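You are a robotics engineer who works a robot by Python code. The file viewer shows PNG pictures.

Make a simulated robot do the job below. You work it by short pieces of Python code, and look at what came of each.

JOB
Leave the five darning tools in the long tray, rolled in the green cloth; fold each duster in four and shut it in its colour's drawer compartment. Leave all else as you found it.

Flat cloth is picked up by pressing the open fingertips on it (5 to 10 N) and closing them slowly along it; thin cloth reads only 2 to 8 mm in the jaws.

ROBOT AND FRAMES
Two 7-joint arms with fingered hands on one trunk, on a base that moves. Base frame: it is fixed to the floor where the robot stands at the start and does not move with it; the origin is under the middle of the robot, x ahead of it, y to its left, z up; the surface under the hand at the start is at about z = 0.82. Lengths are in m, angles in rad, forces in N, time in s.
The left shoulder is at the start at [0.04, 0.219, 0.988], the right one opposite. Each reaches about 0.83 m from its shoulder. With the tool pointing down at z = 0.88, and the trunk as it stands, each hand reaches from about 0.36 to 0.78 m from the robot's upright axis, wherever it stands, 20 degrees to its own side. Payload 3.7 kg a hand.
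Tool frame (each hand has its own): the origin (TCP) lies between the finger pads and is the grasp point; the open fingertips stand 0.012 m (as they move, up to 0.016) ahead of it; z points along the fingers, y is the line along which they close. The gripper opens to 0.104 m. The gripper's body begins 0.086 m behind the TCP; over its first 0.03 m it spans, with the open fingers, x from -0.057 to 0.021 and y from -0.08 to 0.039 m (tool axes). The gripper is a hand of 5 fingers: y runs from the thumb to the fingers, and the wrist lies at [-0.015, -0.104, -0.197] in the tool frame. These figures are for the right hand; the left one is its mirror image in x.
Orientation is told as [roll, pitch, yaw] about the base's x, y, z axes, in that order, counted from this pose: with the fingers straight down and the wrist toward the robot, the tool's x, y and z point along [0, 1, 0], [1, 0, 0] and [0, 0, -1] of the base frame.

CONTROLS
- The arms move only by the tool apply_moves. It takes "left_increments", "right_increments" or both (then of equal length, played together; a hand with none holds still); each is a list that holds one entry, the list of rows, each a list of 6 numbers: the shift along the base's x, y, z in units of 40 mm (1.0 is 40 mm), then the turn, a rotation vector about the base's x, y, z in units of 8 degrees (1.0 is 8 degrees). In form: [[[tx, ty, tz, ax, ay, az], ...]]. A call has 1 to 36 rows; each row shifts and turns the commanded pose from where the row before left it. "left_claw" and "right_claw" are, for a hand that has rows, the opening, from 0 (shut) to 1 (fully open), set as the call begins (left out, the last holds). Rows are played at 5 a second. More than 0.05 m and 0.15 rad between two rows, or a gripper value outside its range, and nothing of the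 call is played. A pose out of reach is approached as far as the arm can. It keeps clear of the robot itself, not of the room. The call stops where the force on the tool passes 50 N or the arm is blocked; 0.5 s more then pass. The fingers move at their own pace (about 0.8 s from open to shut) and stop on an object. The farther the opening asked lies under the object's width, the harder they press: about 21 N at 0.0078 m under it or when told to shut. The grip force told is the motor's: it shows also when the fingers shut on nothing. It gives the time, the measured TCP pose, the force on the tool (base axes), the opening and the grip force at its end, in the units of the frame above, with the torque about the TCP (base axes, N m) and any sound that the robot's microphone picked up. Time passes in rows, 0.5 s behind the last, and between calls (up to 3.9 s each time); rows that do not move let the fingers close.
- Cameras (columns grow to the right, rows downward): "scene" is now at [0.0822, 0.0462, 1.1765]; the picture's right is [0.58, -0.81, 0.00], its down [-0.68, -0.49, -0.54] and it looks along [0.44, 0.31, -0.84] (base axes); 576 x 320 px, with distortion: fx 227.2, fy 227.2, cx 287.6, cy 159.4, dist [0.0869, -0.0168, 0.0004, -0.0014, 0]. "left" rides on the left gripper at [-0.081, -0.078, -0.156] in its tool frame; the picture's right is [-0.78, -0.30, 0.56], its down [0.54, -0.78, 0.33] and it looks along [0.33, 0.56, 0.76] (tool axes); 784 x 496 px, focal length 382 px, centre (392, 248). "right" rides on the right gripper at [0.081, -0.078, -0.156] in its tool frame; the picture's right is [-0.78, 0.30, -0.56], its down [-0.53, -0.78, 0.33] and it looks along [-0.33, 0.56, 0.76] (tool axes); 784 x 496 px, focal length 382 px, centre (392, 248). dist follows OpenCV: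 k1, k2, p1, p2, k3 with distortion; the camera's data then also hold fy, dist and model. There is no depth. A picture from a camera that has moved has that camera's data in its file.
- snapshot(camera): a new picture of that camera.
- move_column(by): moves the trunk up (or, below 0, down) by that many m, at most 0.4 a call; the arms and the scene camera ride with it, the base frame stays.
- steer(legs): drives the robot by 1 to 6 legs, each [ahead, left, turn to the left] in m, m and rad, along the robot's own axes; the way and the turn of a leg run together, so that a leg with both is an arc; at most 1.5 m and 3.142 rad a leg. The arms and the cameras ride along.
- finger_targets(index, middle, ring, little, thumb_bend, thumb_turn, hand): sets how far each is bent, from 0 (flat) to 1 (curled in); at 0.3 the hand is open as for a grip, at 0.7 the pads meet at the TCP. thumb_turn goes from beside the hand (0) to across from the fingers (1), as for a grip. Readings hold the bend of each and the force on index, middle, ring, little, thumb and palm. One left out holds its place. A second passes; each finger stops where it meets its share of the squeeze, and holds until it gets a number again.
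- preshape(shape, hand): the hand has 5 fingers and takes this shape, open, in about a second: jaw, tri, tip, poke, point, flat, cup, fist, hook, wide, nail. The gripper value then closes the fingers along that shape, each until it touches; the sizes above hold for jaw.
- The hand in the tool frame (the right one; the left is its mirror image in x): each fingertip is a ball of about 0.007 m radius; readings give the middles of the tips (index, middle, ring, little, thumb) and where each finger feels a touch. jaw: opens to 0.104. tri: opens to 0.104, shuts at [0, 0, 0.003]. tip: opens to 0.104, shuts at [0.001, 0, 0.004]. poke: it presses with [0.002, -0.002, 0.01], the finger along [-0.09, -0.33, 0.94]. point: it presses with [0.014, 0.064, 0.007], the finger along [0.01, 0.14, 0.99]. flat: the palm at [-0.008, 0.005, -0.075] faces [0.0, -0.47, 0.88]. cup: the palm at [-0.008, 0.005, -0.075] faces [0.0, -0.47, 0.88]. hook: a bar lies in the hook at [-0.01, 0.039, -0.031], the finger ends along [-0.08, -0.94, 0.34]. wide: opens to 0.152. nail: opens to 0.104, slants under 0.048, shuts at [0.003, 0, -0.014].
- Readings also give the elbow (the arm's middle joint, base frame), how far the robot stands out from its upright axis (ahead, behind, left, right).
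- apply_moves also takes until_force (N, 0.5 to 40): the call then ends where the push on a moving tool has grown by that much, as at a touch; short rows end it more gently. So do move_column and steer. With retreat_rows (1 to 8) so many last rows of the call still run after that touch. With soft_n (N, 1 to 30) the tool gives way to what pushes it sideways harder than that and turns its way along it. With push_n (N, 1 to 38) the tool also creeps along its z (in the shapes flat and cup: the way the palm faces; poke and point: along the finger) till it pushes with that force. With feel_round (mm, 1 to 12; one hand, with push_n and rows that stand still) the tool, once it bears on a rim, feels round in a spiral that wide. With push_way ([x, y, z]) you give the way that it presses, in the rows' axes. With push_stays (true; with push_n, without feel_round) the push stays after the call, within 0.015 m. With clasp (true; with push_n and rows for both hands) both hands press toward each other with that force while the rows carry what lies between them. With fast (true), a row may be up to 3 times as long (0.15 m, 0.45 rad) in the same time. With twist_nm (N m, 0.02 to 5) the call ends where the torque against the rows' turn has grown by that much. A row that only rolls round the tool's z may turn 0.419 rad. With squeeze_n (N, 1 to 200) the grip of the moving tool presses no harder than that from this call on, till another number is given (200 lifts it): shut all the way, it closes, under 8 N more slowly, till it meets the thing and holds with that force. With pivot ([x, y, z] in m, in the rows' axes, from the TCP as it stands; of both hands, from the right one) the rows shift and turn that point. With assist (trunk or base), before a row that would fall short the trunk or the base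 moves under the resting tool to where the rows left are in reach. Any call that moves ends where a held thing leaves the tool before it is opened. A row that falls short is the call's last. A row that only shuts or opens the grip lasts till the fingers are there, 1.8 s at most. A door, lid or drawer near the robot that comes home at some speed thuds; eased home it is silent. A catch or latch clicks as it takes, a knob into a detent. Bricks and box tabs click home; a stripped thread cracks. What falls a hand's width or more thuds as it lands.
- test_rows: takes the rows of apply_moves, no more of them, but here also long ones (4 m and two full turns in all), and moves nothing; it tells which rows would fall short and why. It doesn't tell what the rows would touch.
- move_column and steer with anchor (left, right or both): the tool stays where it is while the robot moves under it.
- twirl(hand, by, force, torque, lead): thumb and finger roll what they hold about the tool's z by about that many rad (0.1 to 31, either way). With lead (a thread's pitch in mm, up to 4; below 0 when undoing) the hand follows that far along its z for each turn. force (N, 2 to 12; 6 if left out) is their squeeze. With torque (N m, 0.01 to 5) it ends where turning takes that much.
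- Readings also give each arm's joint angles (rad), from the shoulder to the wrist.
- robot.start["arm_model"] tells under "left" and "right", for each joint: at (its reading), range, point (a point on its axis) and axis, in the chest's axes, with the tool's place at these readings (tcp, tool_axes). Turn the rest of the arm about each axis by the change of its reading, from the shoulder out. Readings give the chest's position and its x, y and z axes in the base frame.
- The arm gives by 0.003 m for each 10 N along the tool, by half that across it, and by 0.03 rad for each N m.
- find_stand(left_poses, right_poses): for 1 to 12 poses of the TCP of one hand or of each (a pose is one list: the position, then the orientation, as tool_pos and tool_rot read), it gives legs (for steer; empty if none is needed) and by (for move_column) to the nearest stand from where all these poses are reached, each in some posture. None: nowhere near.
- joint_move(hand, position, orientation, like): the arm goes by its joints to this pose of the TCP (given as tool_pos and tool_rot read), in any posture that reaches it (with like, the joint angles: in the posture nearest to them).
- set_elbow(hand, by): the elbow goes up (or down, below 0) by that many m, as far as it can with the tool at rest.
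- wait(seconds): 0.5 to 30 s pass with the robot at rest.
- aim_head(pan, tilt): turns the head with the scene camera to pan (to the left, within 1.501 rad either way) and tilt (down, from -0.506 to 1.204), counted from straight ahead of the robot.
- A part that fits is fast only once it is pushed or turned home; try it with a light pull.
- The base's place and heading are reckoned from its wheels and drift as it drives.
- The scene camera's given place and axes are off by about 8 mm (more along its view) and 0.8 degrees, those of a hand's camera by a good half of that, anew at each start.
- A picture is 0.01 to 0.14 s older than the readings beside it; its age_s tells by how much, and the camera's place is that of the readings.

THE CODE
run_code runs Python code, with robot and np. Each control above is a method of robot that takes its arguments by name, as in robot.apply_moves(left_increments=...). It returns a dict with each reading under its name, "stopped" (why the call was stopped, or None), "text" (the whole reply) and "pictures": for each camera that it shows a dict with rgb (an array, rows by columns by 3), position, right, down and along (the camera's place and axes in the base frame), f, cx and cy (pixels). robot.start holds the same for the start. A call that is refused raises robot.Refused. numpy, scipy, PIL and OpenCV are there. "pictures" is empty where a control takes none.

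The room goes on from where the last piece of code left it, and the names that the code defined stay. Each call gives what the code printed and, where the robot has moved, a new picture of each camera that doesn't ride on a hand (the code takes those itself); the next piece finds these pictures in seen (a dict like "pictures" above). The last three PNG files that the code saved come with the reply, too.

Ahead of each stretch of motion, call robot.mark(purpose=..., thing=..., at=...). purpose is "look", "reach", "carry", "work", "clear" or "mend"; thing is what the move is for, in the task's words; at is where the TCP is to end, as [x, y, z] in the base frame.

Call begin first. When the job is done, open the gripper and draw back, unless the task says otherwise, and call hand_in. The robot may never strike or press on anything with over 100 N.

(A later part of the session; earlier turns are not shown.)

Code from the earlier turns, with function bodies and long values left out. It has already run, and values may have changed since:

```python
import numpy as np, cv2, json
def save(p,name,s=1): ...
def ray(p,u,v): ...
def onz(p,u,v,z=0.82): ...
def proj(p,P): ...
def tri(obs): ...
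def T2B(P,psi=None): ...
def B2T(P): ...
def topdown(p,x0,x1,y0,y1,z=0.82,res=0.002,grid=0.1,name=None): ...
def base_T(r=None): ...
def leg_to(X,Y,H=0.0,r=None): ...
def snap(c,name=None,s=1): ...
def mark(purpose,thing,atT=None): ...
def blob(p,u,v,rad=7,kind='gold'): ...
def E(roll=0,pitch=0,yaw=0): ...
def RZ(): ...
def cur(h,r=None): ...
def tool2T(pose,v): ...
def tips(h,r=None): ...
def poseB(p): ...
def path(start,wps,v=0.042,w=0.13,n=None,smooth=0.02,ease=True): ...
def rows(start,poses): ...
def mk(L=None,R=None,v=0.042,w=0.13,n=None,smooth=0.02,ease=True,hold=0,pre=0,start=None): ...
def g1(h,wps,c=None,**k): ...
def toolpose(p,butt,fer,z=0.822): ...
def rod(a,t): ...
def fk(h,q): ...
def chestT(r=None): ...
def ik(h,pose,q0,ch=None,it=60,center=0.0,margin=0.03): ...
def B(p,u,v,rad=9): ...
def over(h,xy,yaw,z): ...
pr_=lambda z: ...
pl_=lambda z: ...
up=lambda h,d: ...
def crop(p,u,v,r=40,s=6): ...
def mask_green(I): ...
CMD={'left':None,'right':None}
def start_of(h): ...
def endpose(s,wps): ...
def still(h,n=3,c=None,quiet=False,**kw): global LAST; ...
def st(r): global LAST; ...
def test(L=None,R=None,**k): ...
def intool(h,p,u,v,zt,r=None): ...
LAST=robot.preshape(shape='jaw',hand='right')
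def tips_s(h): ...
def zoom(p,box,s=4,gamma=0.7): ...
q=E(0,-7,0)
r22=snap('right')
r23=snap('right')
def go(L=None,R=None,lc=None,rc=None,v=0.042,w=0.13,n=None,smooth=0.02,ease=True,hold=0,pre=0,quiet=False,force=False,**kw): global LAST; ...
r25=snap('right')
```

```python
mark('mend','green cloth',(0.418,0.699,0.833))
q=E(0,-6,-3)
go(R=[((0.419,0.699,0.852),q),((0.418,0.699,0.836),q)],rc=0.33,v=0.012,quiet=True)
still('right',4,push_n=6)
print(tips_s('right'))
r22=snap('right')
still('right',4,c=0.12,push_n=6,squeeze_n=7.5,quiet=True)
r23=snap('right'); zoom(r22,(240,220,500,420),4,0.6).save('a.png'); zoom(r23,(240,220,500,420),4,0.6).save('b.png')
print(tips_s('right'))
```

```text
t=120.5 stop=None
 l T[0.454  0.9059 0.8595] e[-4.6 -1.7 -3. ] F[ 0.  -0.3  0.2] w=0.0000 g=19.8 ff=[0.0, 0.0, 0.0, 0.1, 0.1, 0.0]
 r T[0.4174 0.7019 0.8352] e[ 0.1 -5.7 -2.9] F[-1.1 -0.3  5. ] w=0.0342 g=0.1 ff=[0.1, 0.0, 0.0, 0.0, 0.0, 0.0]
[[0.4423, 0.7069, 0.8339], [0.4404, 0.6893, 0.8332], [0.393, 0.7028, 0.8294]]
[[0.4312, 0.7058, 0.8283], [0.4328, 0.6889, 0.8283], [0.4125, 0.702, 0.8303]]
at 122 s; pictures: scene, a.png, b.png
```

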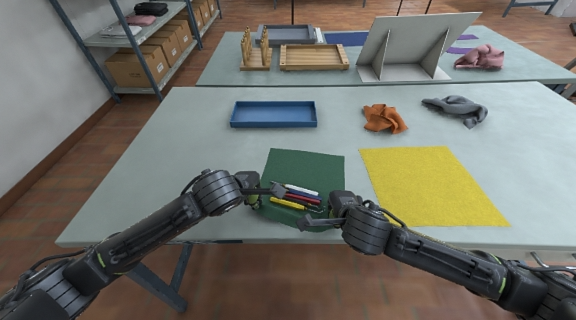

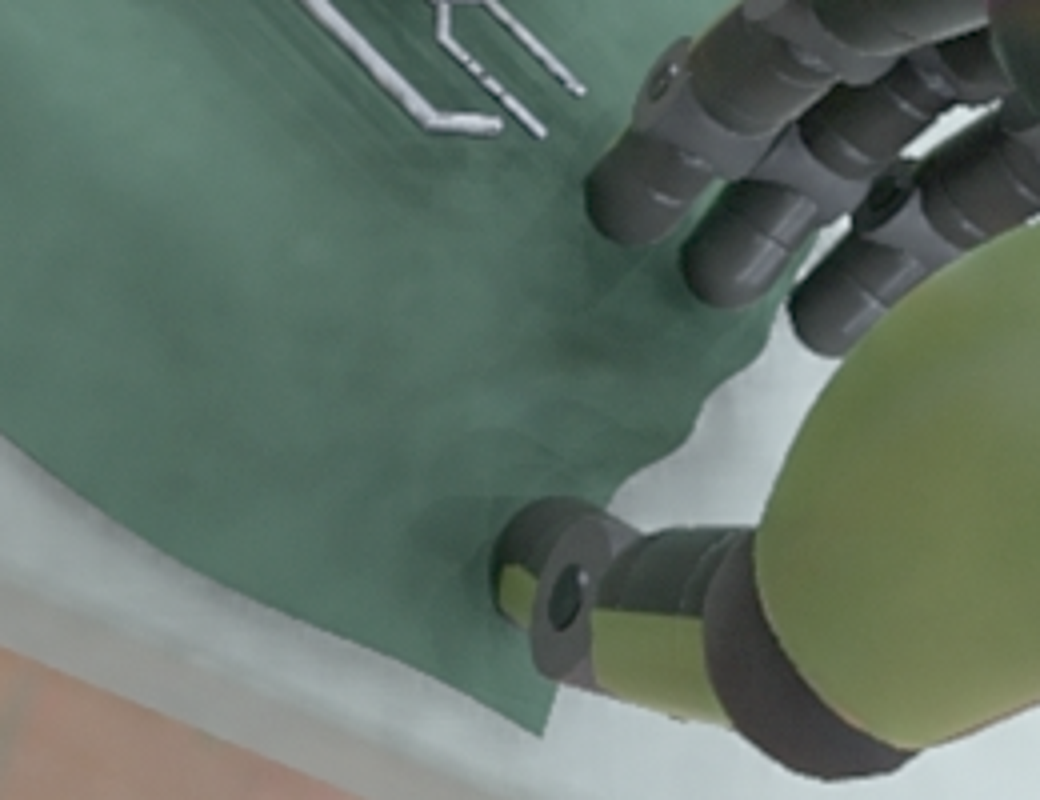

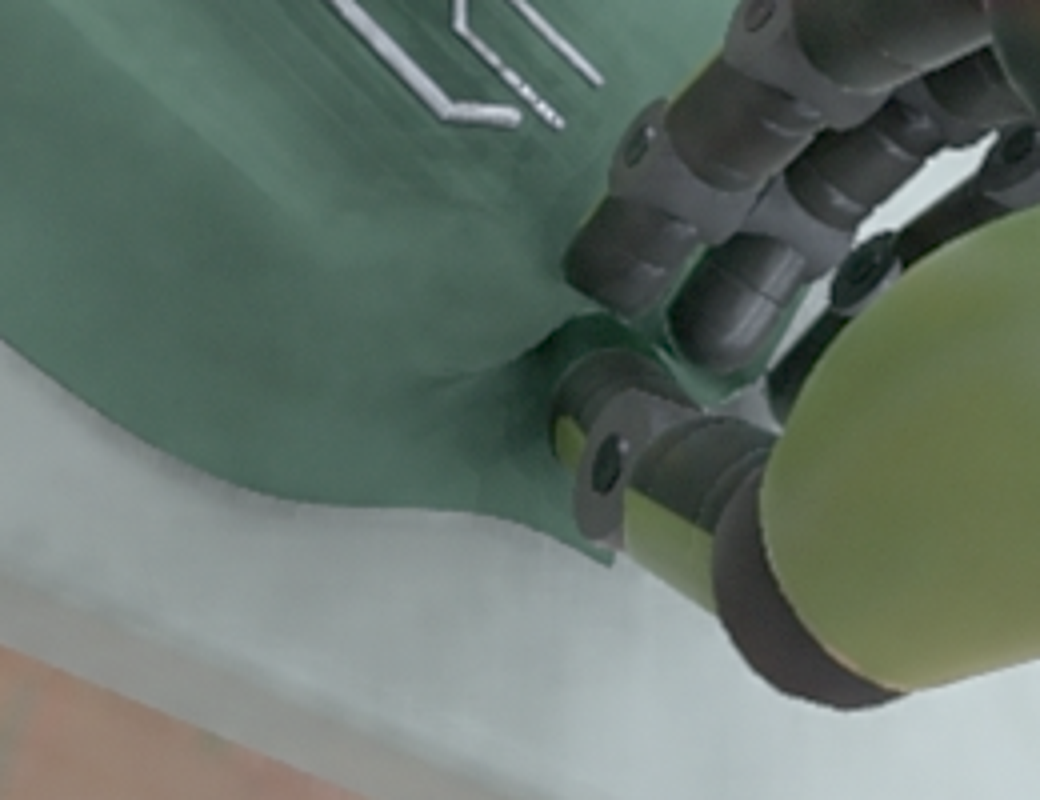

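```python
still('right',3,c=0,push_n=4,squeeze_n=20)
print(tips_s('right'))
mark('work','green cloth',(0.435,0.70,0.862))
go(R=[(cur('right')[0]+[0.012,0,0.028],E(3,-2,0))],v=0.012)
l26=snap('left','l26.png'); r26=snap('right','r26.png')
```

```text
t=123.2 stop=None
 l T[0.4539 0.9058 0.8597] e[-4.6 -1.7 -3. ] F[ 0.2 -0.2 -0.2] w=0.0000 g=20.7 ff=[0.0, 0.1, 0.0, 0.0, 0.0, 0.0]
 r T[0.419  0.7002 0.8313] e[ 0.3 -6.  -2.8] F[-0.5 -0.   4.2] w=0.0093 g=20.3 ff=[0.1, 0.1, 0.0, 0.0, 0.0, 0.0]
[[0.4288, 0.7055, 0.8295], [0.4293, 0.6879, 0.8292], [0.415, 0.7019, 0.8305]]
t=125.2 stop=None
 l T[0.4541 0.9058 0.8596] e[-4.6 -1.7 -3. ] F[-0.4 -0.  -0.1] w=0.0000 g=20.5 ff=[0.1, 0.1, 0.0, 0.1, 0.0, 0.0]
 r T[0.4296 0.7004 0.8566] e[ 2.8 -2.1 -0.2] F[ 0.3 -0.  -0.7] w=0.0049 g=19.8 ff=[0.0, 0.0, 0.0, 0.0, 0.1, 0.0]
at 126 s; pictures: scene, l26.png, r26.png
```

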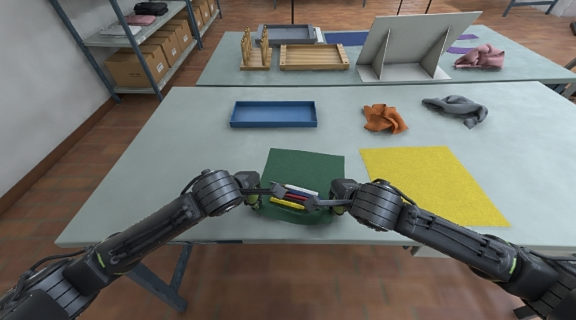

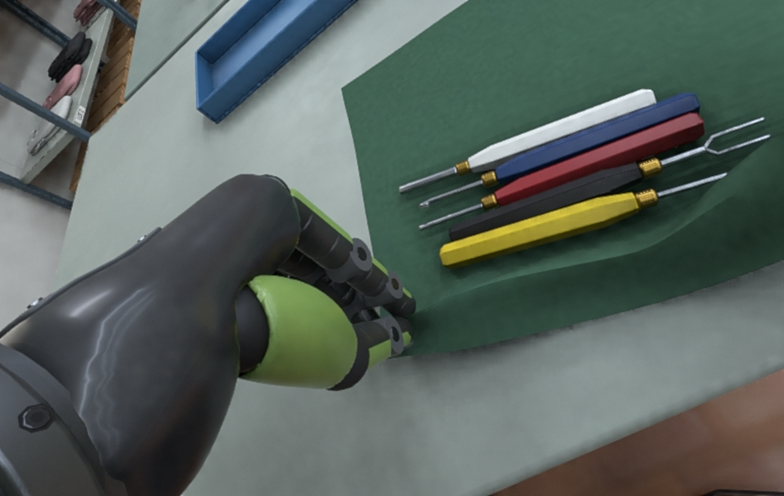

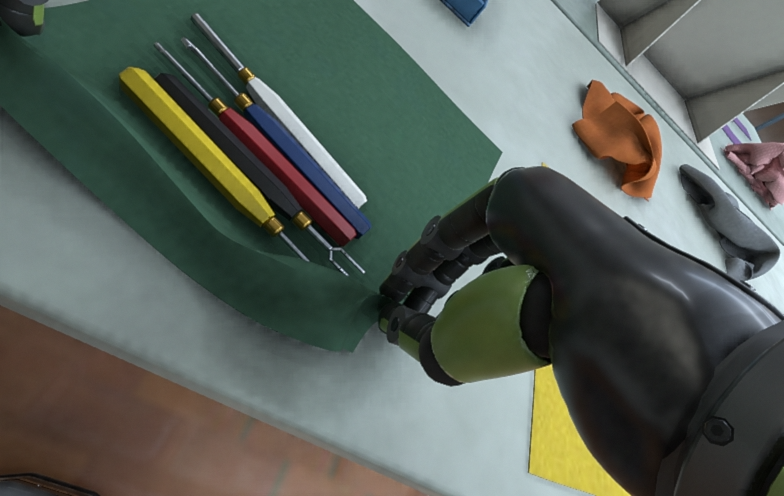

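```python
CA=np.radians(-9); U=np.array([np.cos(CA),np.sin(CA),0]); V=np.array([-np.sin(CA),np.cos(CA),0]); C0=np.array([0.385,0.808,0.82])
def cp(s,v,h): return C0+s*U+v*V+[0,0,h]
def both(s,h,pitch,half=0.109,v0=0.004,roll=5,yw=3):
    return (cp(s,v0+half,h),E(-roll,pitch,np.degrees(CA)-yw)),(cp(s,v0-half,h),E(roll,pitch,np.degrees(CA)+yw))
def gob(lst,**k):
    ps=[both(*a) if not isinstance(a,dict) else both(**a) for a in lst]
    return go(L=[p[0] for p in ps],R=[p[1] for p in ps],**k)
mark('work','green cloth',both(0.115,0.075,10)[1][0])
gob([(0.075,0.062,0),(0.115,0.075,10)],v=0.012)
l27=snap('left','l27.png'); r27=snap('right','r27.png'); s=snap('scene'); zoom(s,(210,130,390,260),6,0.6).save('c.png')
```

```text
t=128.4 stop=None
 l T[0.5159 0.9011 0.8966] e[ -5.2   9.8 -12.1] F[0.9 0.8 0.4] w=0.0000 g=19.3 ff=[0.1, 0.0, 0.0, 0.0, 0.1, 0.0]
 r T[0.48   0.6863 0.8911] e[ 5.   9.7 -6.1] F[-0.3 -0.5  0.1] w=0.0050 g=20.3 ff=[0.0, 0.1, 0.1, 0.0, 0.0, 0.0]
at 129 s; pictures: scene, l27.png, r27.png, c.png
```

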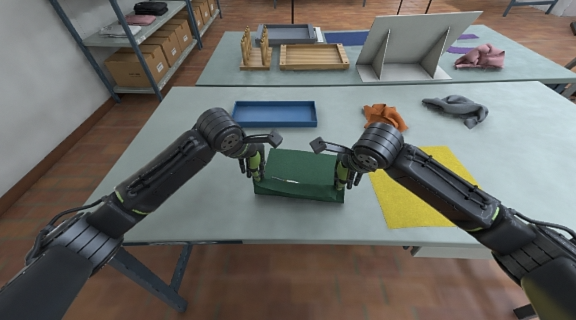

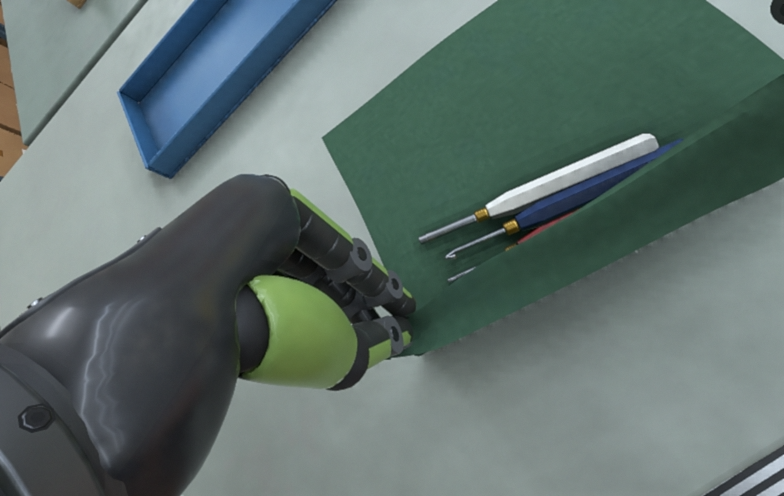

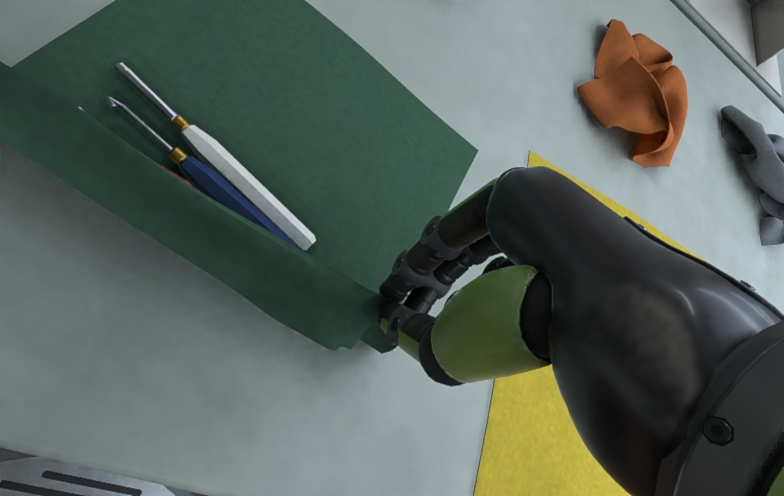

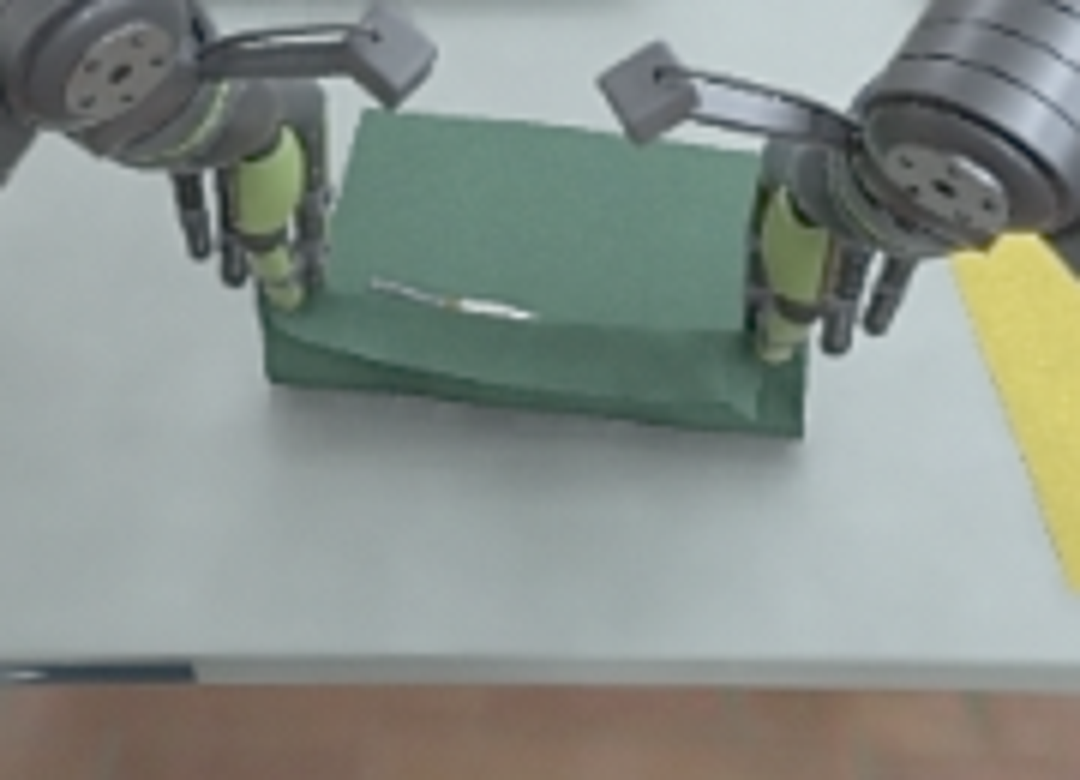

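```python
def sv(P): d=np.array(P)-C0; return np.array([d@U,d@V,d[2]])
s27=s
for k,o in dict(wtip=[(l27,421,239),(r27,120,66)],wf=[(l27,482,215),(r27,180,123)],wb=[(l27,653,140),(r27,309,243)],bf=[(l27,511,227),(r27,178,155)],btip=[(l27,448,257),(r27,110,100)],rtip=[(l27,449,280),(r27,80,108)]).items():
    X,e=tri(o); print(k,sv(B2T(X)),e)
print('far corners',sv(B2T(onz(l27,322,137,0.8215))),sv(B2T(onz(r27,477,150,0.8215))))
print('rear',sv(B2T(onz(s27,210+268/6,130+382/6,0.828))),sv(B2T(onz(s27,210+803/6,130+437/6,0.828))))
print('far scene',sv(B2T(onz(s27,210+362/6,130+110/6,0.8215))))
print(sv(cur('left')[0]),sv(cur('right')[0]))
zoom(l27,(340,60,784,400),3,0.55).save('a.png');zoom(r27,(0,40,440,400),3,0.5).save('b.png')
```

```text
wtip [ 0.1787  0.0951 -0.0009] [0.0005, 0.0005]
wf [ 0.1685  0.0498 -0.0003] [0.0011, 0.0011]
wb [ 0.1473 -0.0558  0.0019] [0.001, 0.001]
bf [ 0.1504  0.0387 -0.0013] [0.0012, 0.0012]
btip [ 0.1561  0.0847 -0.0005] [0.001, 0.001]
rtip [ 0.1424  0.0924 -0.002 ] [0.0012, 0.0012]
far corners [0.3149 0.1273 0.0015] [ 0.3072 -0.136   0.0015]
rear [0.1033 0.1271 0.008 ] [ 0.112  -0.1271  0.008 ]
far scene [0.3054 0.1241 0.0015]
[0.1147 0.1124 0.0766] [ 0.1129 -0.1053  0.0711]
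at 129 s; pictures: a.png, b.png
```

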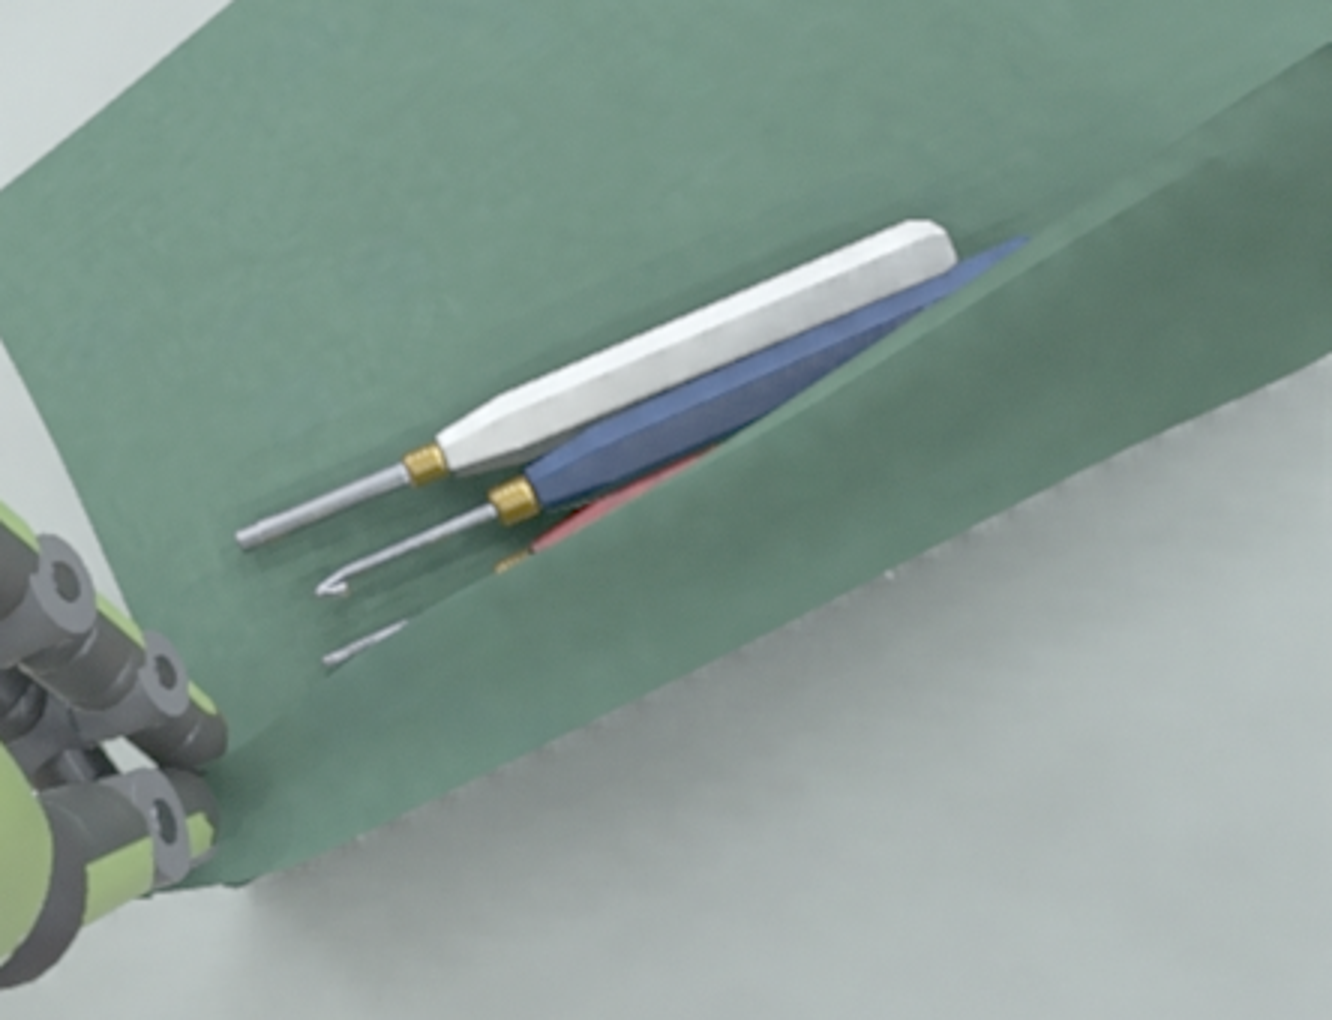

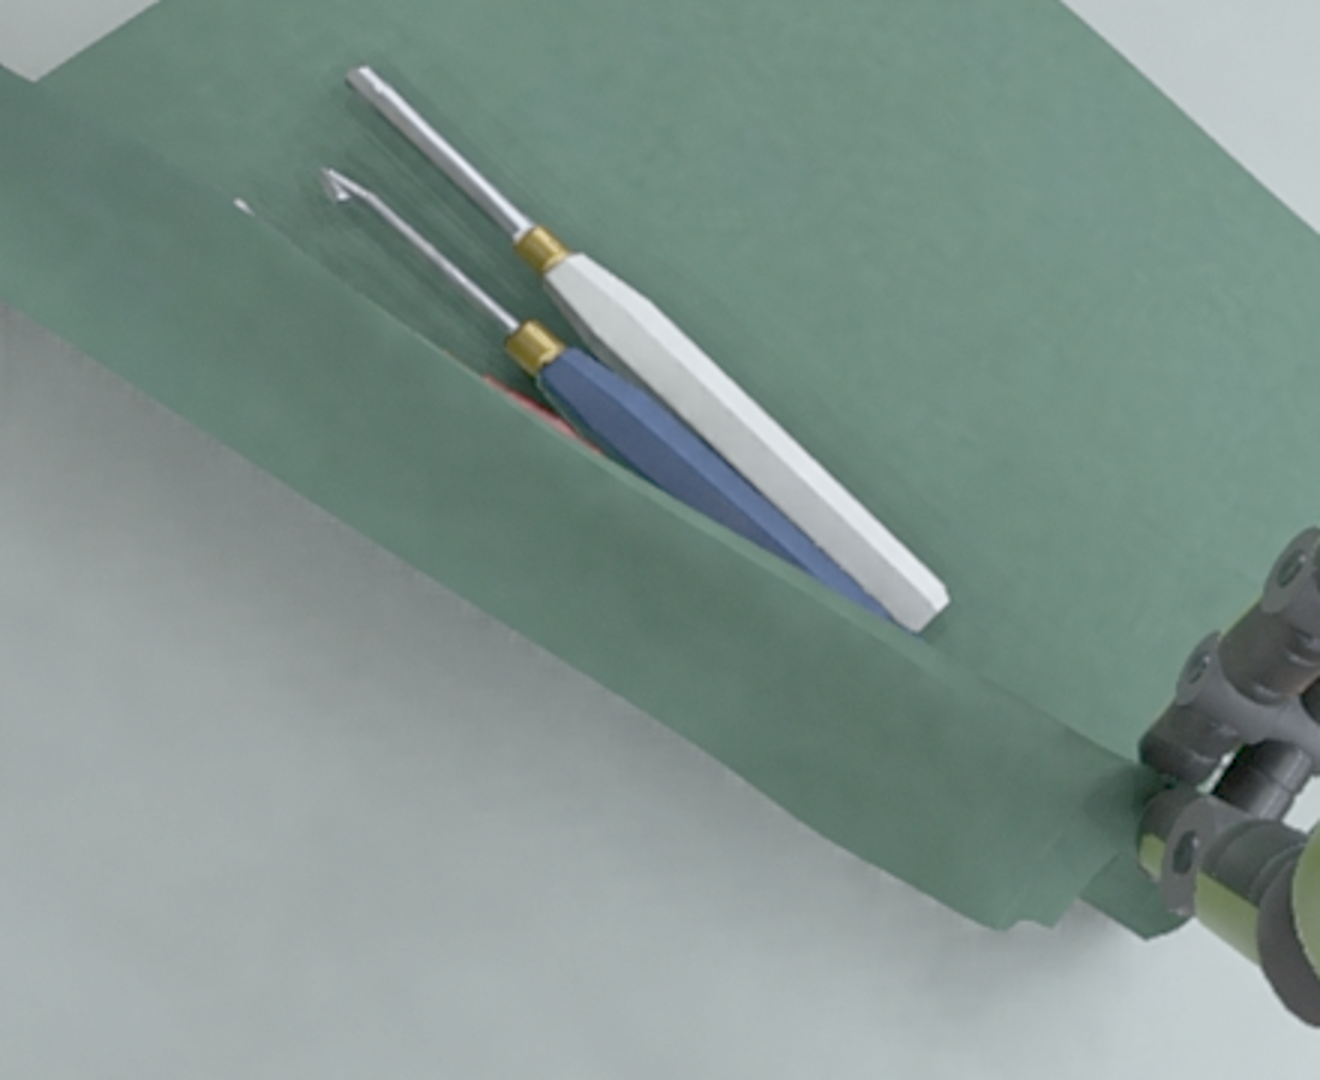

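```python
def tri_curve(pa,uv,pb,curve):
    c=np.array(curve,float); t=np.linspace(0,len(c)-1,200); pts=np.c_[np.interp(t,np.arange(len(c)),c[:,0]),np.interp(t,np.arange(len(c)),c[:,1])]
    best=min((tri([(pa,*uv),(pb,*x)]) for x in pts),key=lambda r:r[1][0]); return B2T(best[0]),best[1][0]
edgeR=[(0,143),(80,192),(170,250),(250,305),(330,348)]; ridgeR=[(0,62),(80,112),(165,168),(250,212),(310,252),(378,293)]
edgeL=[(420,354),(520,300),(650,242),(784,178)]; ridgeL=[(415,310),(510,250),(600,200),(685,140),(784,74)]
for nm,uv,cR,cL in(('edge',(210+520/6,130+390/6),edgeR,edgeL),('ridge',(210+540/6,130+322/6),ridgeR,ridgeL)):
    for p,c in((r27,cR),(l27,cL)):
        X,e=tri_curve(s27,uv,p,c); print(nm,sv(X),e)
```

```text
edge [0.094  0.0041 0.0409] 0.0001
edge [0.0922 0.004  0.0437] 0.0001
ridge [ 0.1255 -0.0008  0.0516] 0.0
ridge [ 0.1148 -0.0015  0.0653] 0.0
at 129 s; pictures: none, as the robot has not moved
```

```python
mark('work','green cloth',both(0.172,0.04,48)[1][0])
gob([(0.145,0.066,28),(0.172,0.04,48)],v=0.016,w=0.11)
l28=snap('left','l28.png'); r28=snap('right','r28.png'); s28=snap('scene'); zoom(s28,(210,130,390,260),6,0.6).save('c.png')
```

```text
Traceback (most recent call last):
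  File "code41", line 3, in <module>
    gob([(0.145,0.066,28),(0.172,0.04,48)],v=0.016,w=0.11)
    ~~~^^^^^^^^^^^^^^^^^^^^^^^^^^^^^^^^^^^^^^^^^^^^^^^^^^^
  File "code38", line 8, in gob
    return go(L=[p[0] for p in ps],R=[p[1] for p in ps],**k)
  File "code34", line 10, in go
    if 'fall short' in t: raise RuntimeError('\n'.join(l for l in t.split('\n') if 'fingertips' not in l))
                          ^^^^^^^^^^^^^^^^^^^^^^^^^^^^^^^^^^^^^^^^^^^^^^^^^^^^^^^^^^^^^^^^^^^^^^^^^^^^^^^^
RuntimeError: left hand would fall short: row 8 (row 8: the arm is stretched; short by 0.003 m and 0.035 rad; no clear posture reaches the last pose from here; it does with the base 0.1 m ahead and 0.0 to the left; it does with the tool turned by [0.349, -0.297, -0.262] rad about the base axes; with assist the robot looks for a place from which the rows are in reach)
at 129 s; pictures: scene
```

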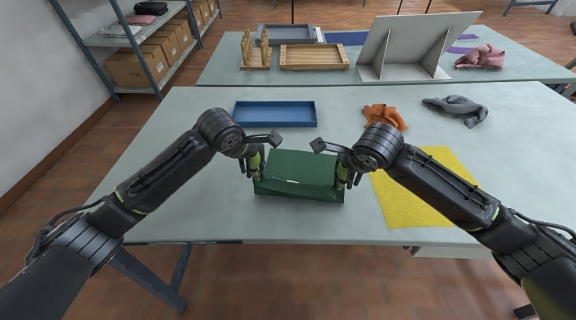

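```python
r=st(robot.steer(legs=[leg_to(0.105,0.815)],anchor='both')); print(base_T()); CMD['left']=CMD['right']=None
gob([(0.145,0.066,28),(0.172,0.04,48)],v=0.016,w=0.11)
l28=snap('left','l28.png'); r28=snap('right','r28.png'); s28=snap('scene'); zoom(s28,(200,150,400,280),6,0.6).save('c.png')
```

```text
t=131.8 stop=None
 l T[0.5156 0.9014 0.8961] e[ -5.2  10.2 -11.7] F[ 0.9  0.3 -0.8] w=0.0000 g=20.1 ff=[0.1, 0.0, 0.0, 0.0, 0.0, 0.0]
 r T[0.4799 0.6858 0.8907] e[ 4.8 10.2 -5.8] F[ 0.4 -0.3  0.4] w=0.0050 g=20.2 ff=[0.0, 0.0, 0.0, 0.0, 0.1, 0.0]
[ 0.1016  0.8125 -0.002 ]
t=133.9 stop=None
 l T[0.5728 0.8921 0.8596] e[ -5.   48.3 -12.3] F[0.6 0.4 0.2] w=0.0000 g=20.1 ff=[0.0, 0.0, 0.0, 0.1, 0.0, 0.0]
 r T[0.5394 0.6763 0.8613] e[ 4.9 48.  -6. ] F[-0.2  0.6  0.5] w=0.0050 g=19.3 ff=[0.0, 0.1, 0.0, 0.1, 0.1, 0.0]
at 134 s; pictures: scene, l28.png, r28.png, c.png
```

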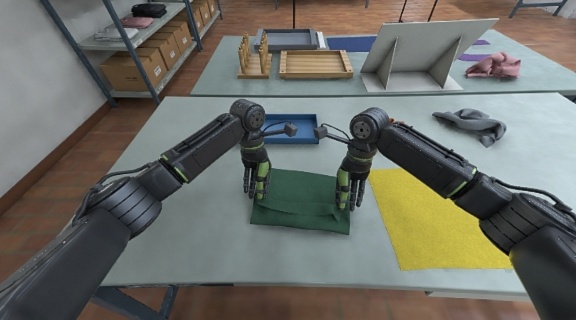

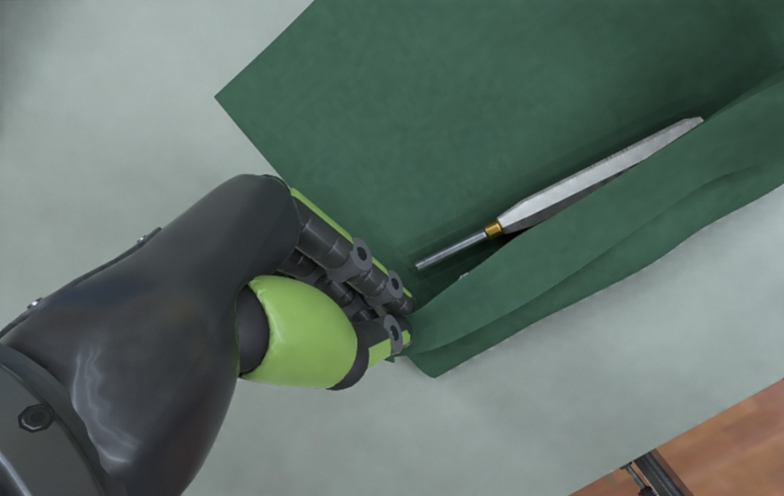

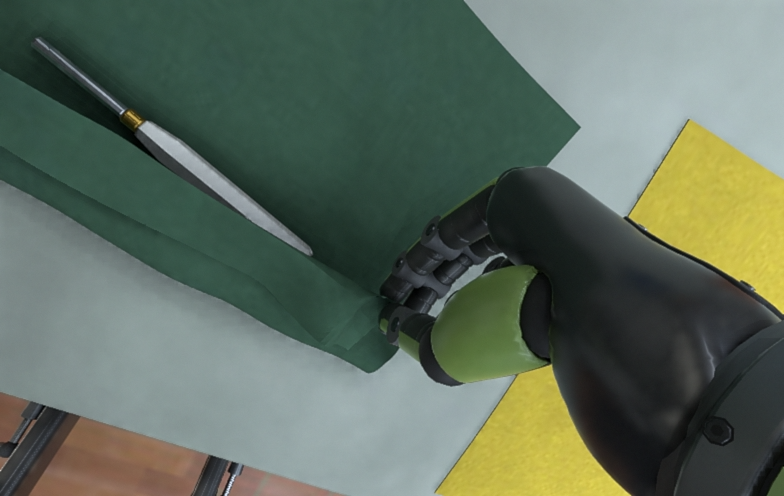

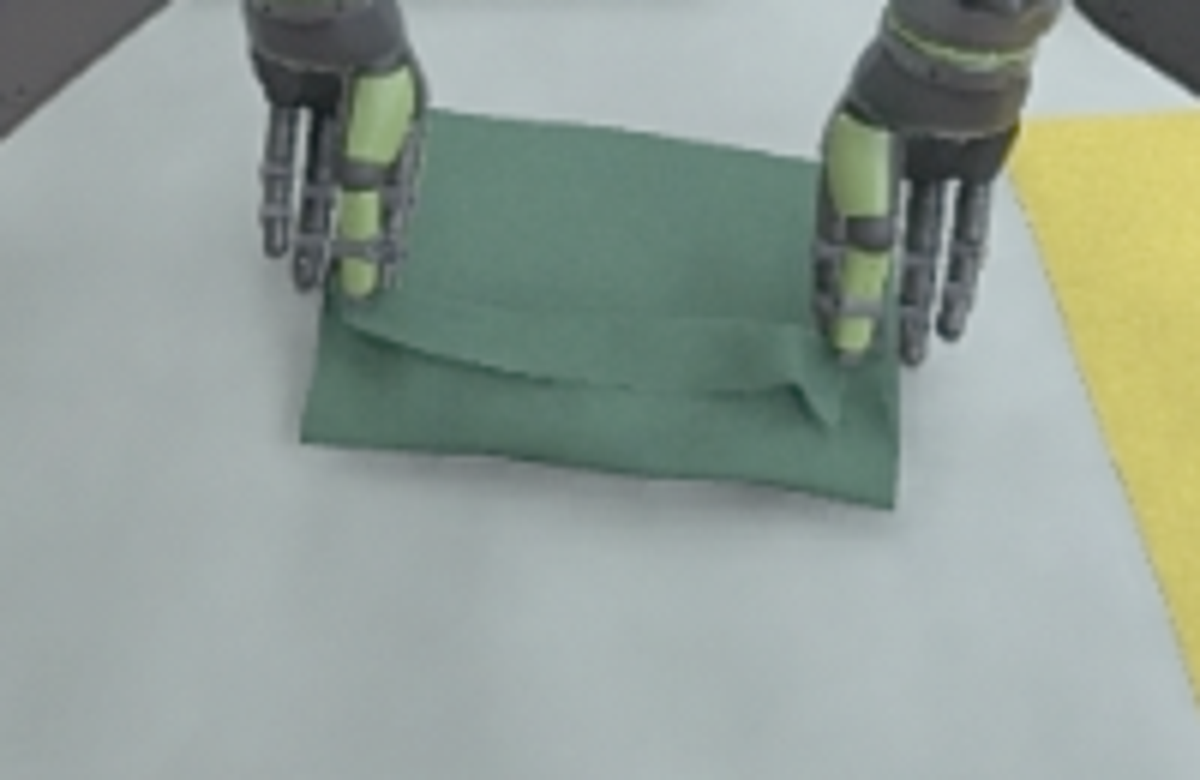

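```python
for k,o in dict(wtip=[(l28,418,265),(r28,36,42)],wf=[(l28,492,230),(r28,131,119)],wb=[(l28,700,121),(r28,310,251)]).items():
    X,e=tri(o); print(k,sv(B2T(X)),e, sv(B2T(onz(*o[0],0.829))),sv(B2T(onz(*o[1],0.829))))
print('far',sv(B2T(onz(l28,215,97,0.8215))),sv(B2T(onz(r28,580,127,0.8215))))
print('rear ends',sv(B2T(tri([(l28,435,377),(s28,200+302/6,150+441/6)])[0])),sv(B2T(tri([(r28,371,372),(s28,200+893/6,150+508/6)])[0])))
for nm,uv,cR in(('edge',(200+600/6,150+387/6),[(0,148),(100,203),(200,252),(265,285)]),('ridge',(200+620/6,150+313/6),[(0,70),(100,125),(160,163),(250,222),(312,255)]),('rear',(200+600/6,150+470/6),[(0,182),(100,238),(180,283),(240,305),(300,340)])):
    X,e=tri_curve(s28,uv,r28,cR); print(nm,sv(X),e)
print([sv(x) for x in tips('left')[[0,4]]],[sv(x) for x in tips('right')[[0,4]]])
```

```text
wtip [ 0.1756  0.0995 -0.0082] [0.0009, 0.0009] [0.1798 0.095  0.009 ] [0.1814 0.0886 0.009 ]
wf [ 0.1687  0.0524 -0.0095] [0.0013, 0.0013] [0.1734 0.0516 0.009 ] [0.1758 0.0448 0.009 ]
wb [ 0.1607 -0.0581 -0.0052] [0.003, 0.003] [ 0.163  -0.0515  0.009 ] [ 0.1687 -0.0566  0.009 ]
far [0.315  0.128  0.0015] [ 0.3082 -0.1358  0.0015]
rear ends [0.1111 0.1289 0.0037] [ 0.1216 -0.1296  0.0046]
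edge [ 0.1435 -0.0002  0.0261] 0.0001
ridge [ 0.175  -0.005   0.0369] 0.0001
rear [ 0.1145 -0.0044  0.0088] 0.0001
[array([0.1713, 0.1032, 0.0339]), array([0.1652, 0.1117, 0.0423])] [array([ 0.177 , -0.1005,  0.031 ]), array([ 0.1691, -0.1049,  0.0437])]
at 134 s; pictures: none, as the robot has not moved
```

```python
mark('work','green cloth',both(0.192,0.016,25)[1][0])
gob([(0.192,0.034,42),(0.198,0.02,30),(0.194,0.0155,25)],v=0.009,w=0.09,smooth=0.008)
l29=snap('left','l29.png'); r29=snap('right','r29.png'); s29=snap('scene'); zoom(s29,(200,150,400,280),6,0.6).save('c.png')
```

```text
t=136.2 stop=None
 l T[0.596  0.8889 0.8347] e[ -4.9  25.  -12. ] F[ 0.  -0.7  0.8] w=0.0000 g=19.9 ff=[0.1, 0.0, 0.1, 0.0, 0.0, 0.1]
 r T[0.5617 0.6728 0.8357] e[ 5.3 24.9 -5.8] F[0.  0.  3.8] w=0.0049 g=20.3 ff=[0.1, 0.0, 0.1, 0.1, 0.1, 0.1]
at 136 s; pictures: scene, l29.png, r29.png, c.png
```

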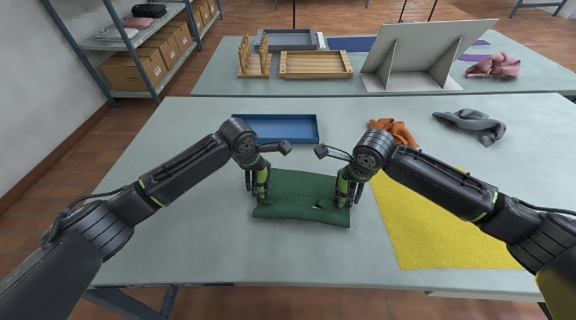

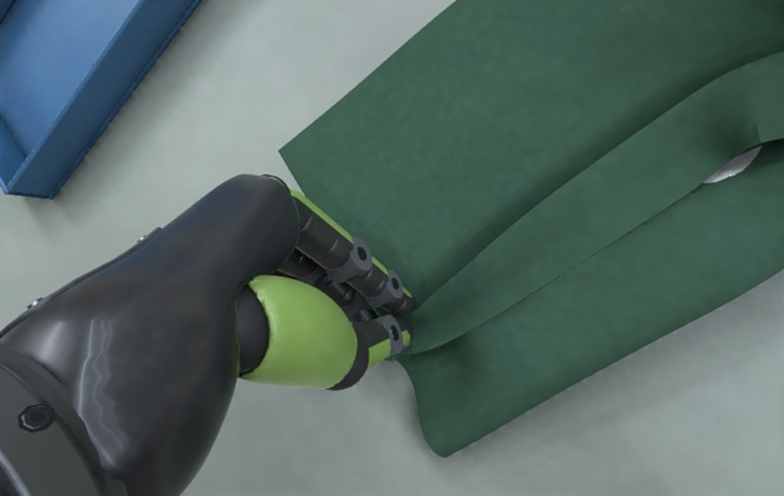

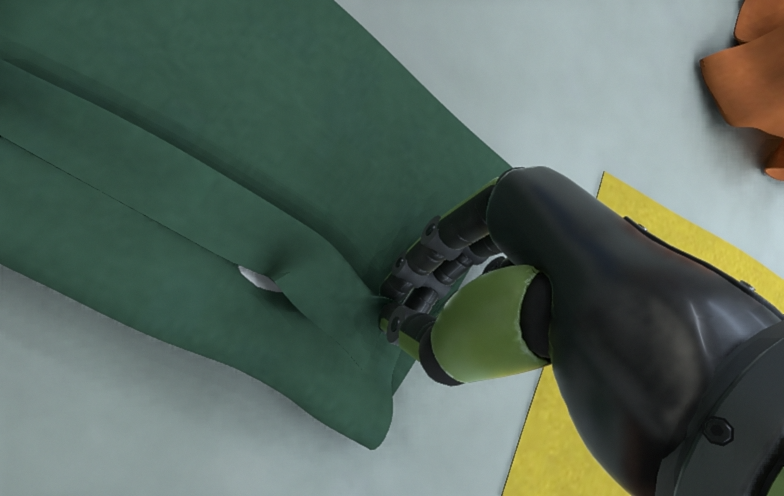

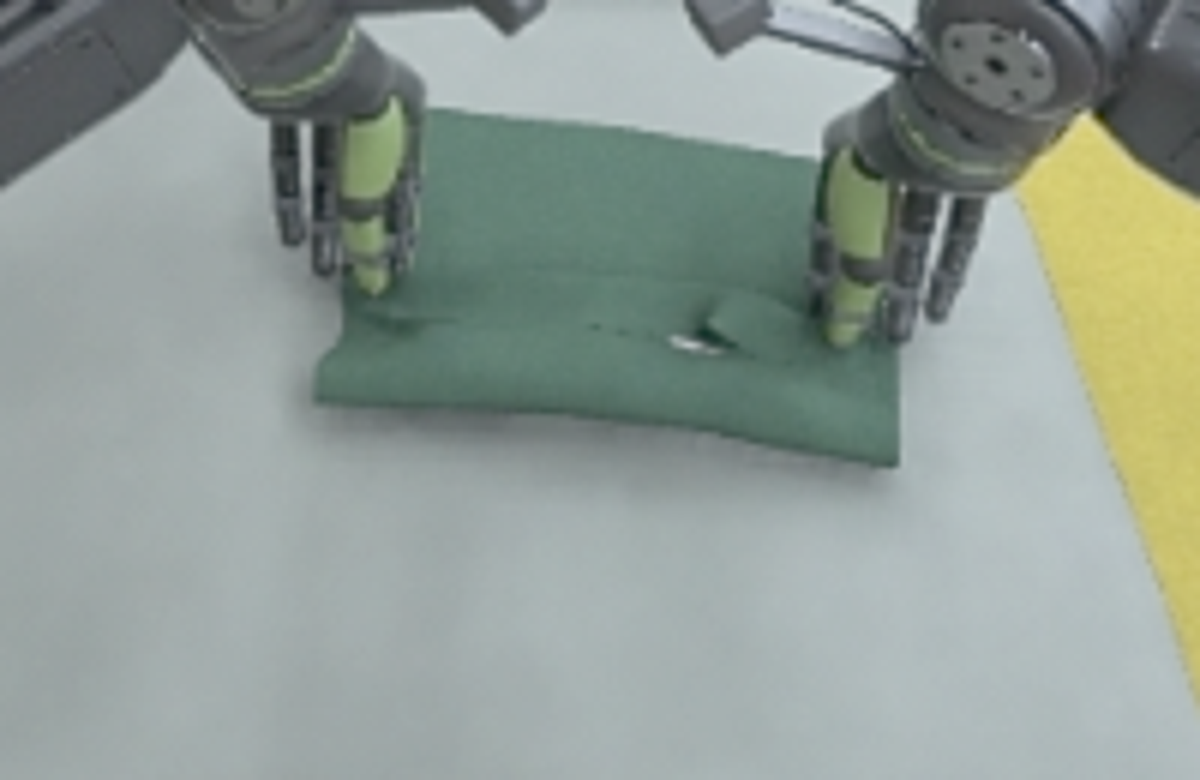

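```python
zoom(r29,(170,170,410,380),5,0.5).save('a.png'); zoom(l29,(600,30,784,230),5,0.55).save('b.png')
for k,o in dict(w1=[(l29,703,183),(r29,240,265)],w2=[(l29,757,150),(r29,280,290)],w1s=[(s29,200+670/6,150+339/6),(r29,240,265)],w1sl=[(s29,200+670/6,150+339/6),(l29,703,183)]).items():
    X,e=tri(o); print(k,sv(B2T(X)),e)
for nm,uv,cR in(('edge',(200+620/6,150+330/6),[(0,135),(100,188),(200,245),(240,265)]),('ridge',(200+620/6,150+272/6),[(0,60),(100,105),(180,150),(250,192),(315,230)]),('rear',(200+600/6,150+417/6),[(0,265),(100,315),(180,348),(240,370),(300,408)])):
    X,e=tri_curve(s29,uv,r29,cR); print(nm,sv(X),e)
```

```text
w1 [ 0.1767 -0.0322 -0.0017] [0.0026, 0.0026]
w2 [ 0.1767 -0.0545 -0.0018] [0.0023, 0.0023]
w1s [ 0.1803 -0.0306  0.0131] [0.0022, 0.0022]
w1sl [ 0.1765 -0.0265  0.0173] [0.0021, 0.0021]
edge [ 0.1787 -0.0054  0.0175] 0.0
ridge [ 0.208  -0.0019  0.0209] 0.0001
rear [ 0.1358 -0.0017  0.0143] 0.0001
at 136 s; pictures: a.png, b.png
```

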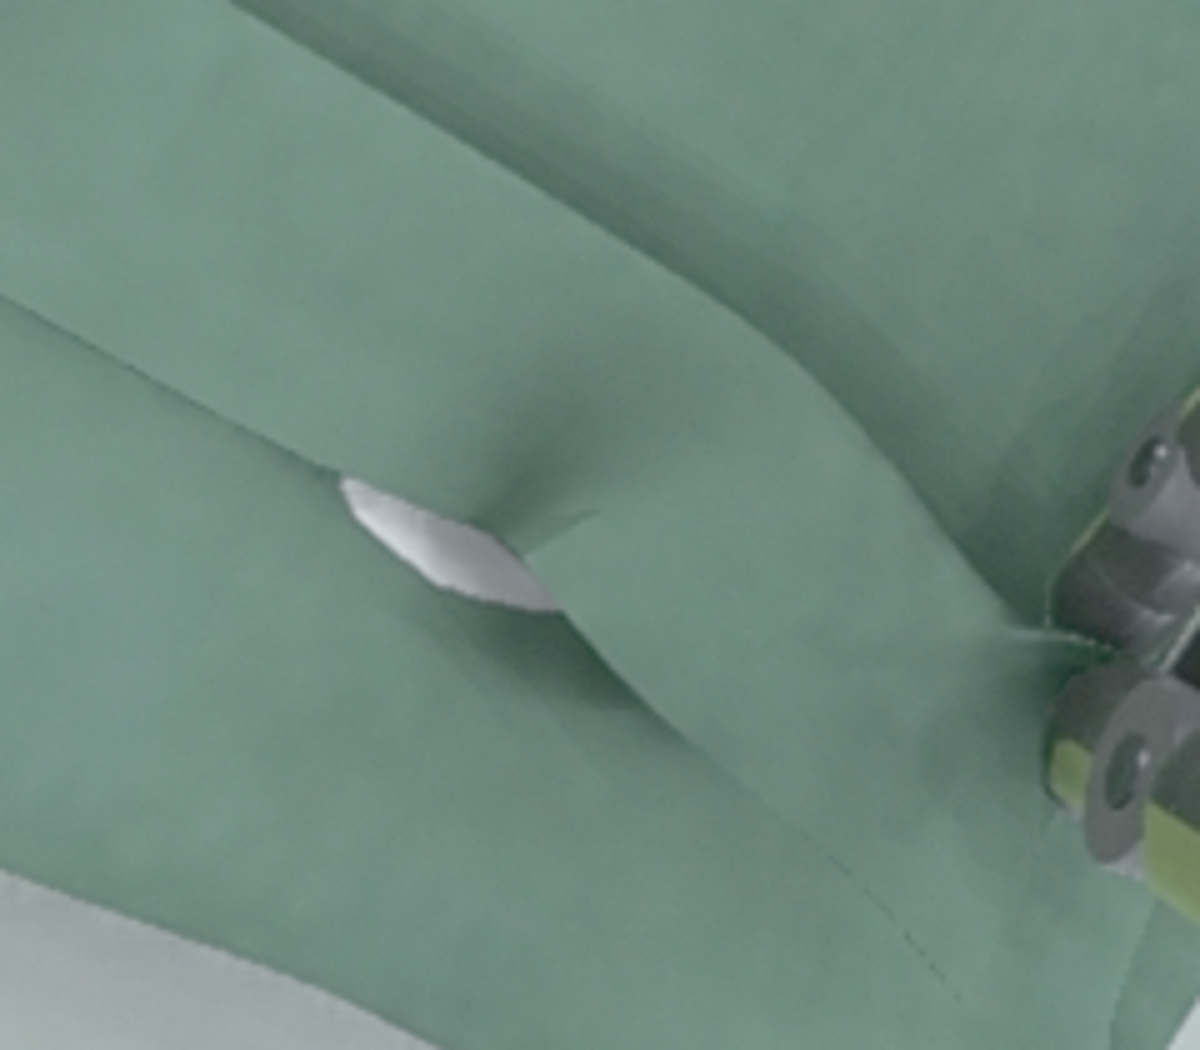

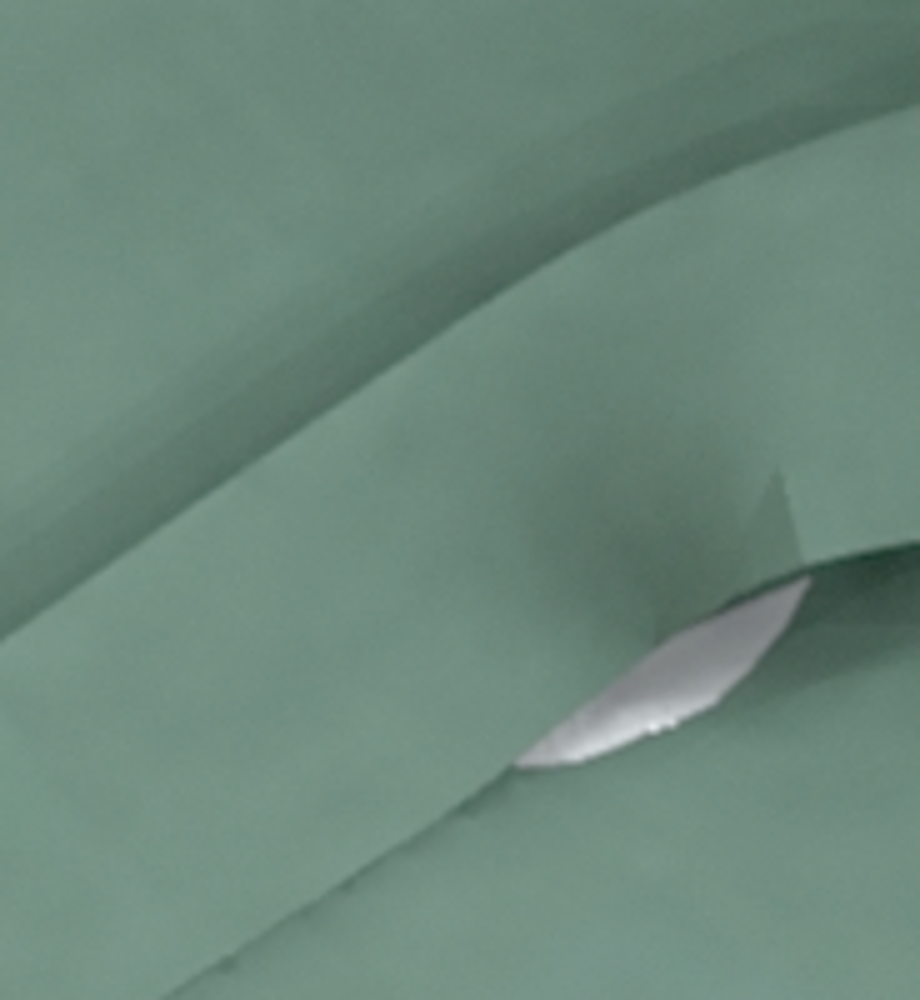

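```python
mark('clear','green cloth',both(0.205,0.06,25)[1][0])
gob([(0.196,0.018,25),(0.206,0.06,25)],v=0.012,lc=0.16,rc=0.16,pre=2)
l30=snap('left','l30.png'); r30=snap('right','r30.png'); s30=snap('scene'); zoom(s30,(200,150,400,280),6,0.6).save('c.png')
```

```text
t=138.9 stop=None
 l T[0.6075 0.8868 0.8802] e[ -4.9  25.  -12.1] F[ 0.2  0.4 -0.1] w=0.0154 g=0.1 ff=[0.1, 0.1, 0.1, 0.1, 0.0, 0.0]
 r T[0.5741 0.6731 0.8815] e[ 5.3 25.3 -5.7] F[ 0.3  0.3 -0.7] w=0.0164 g=0.1 ff=[0.0, 0.0, 0.0, 0.1, 0.1, 0.1]
at 139 s; pictures: scene, l30.png, r30.png, c.png
```

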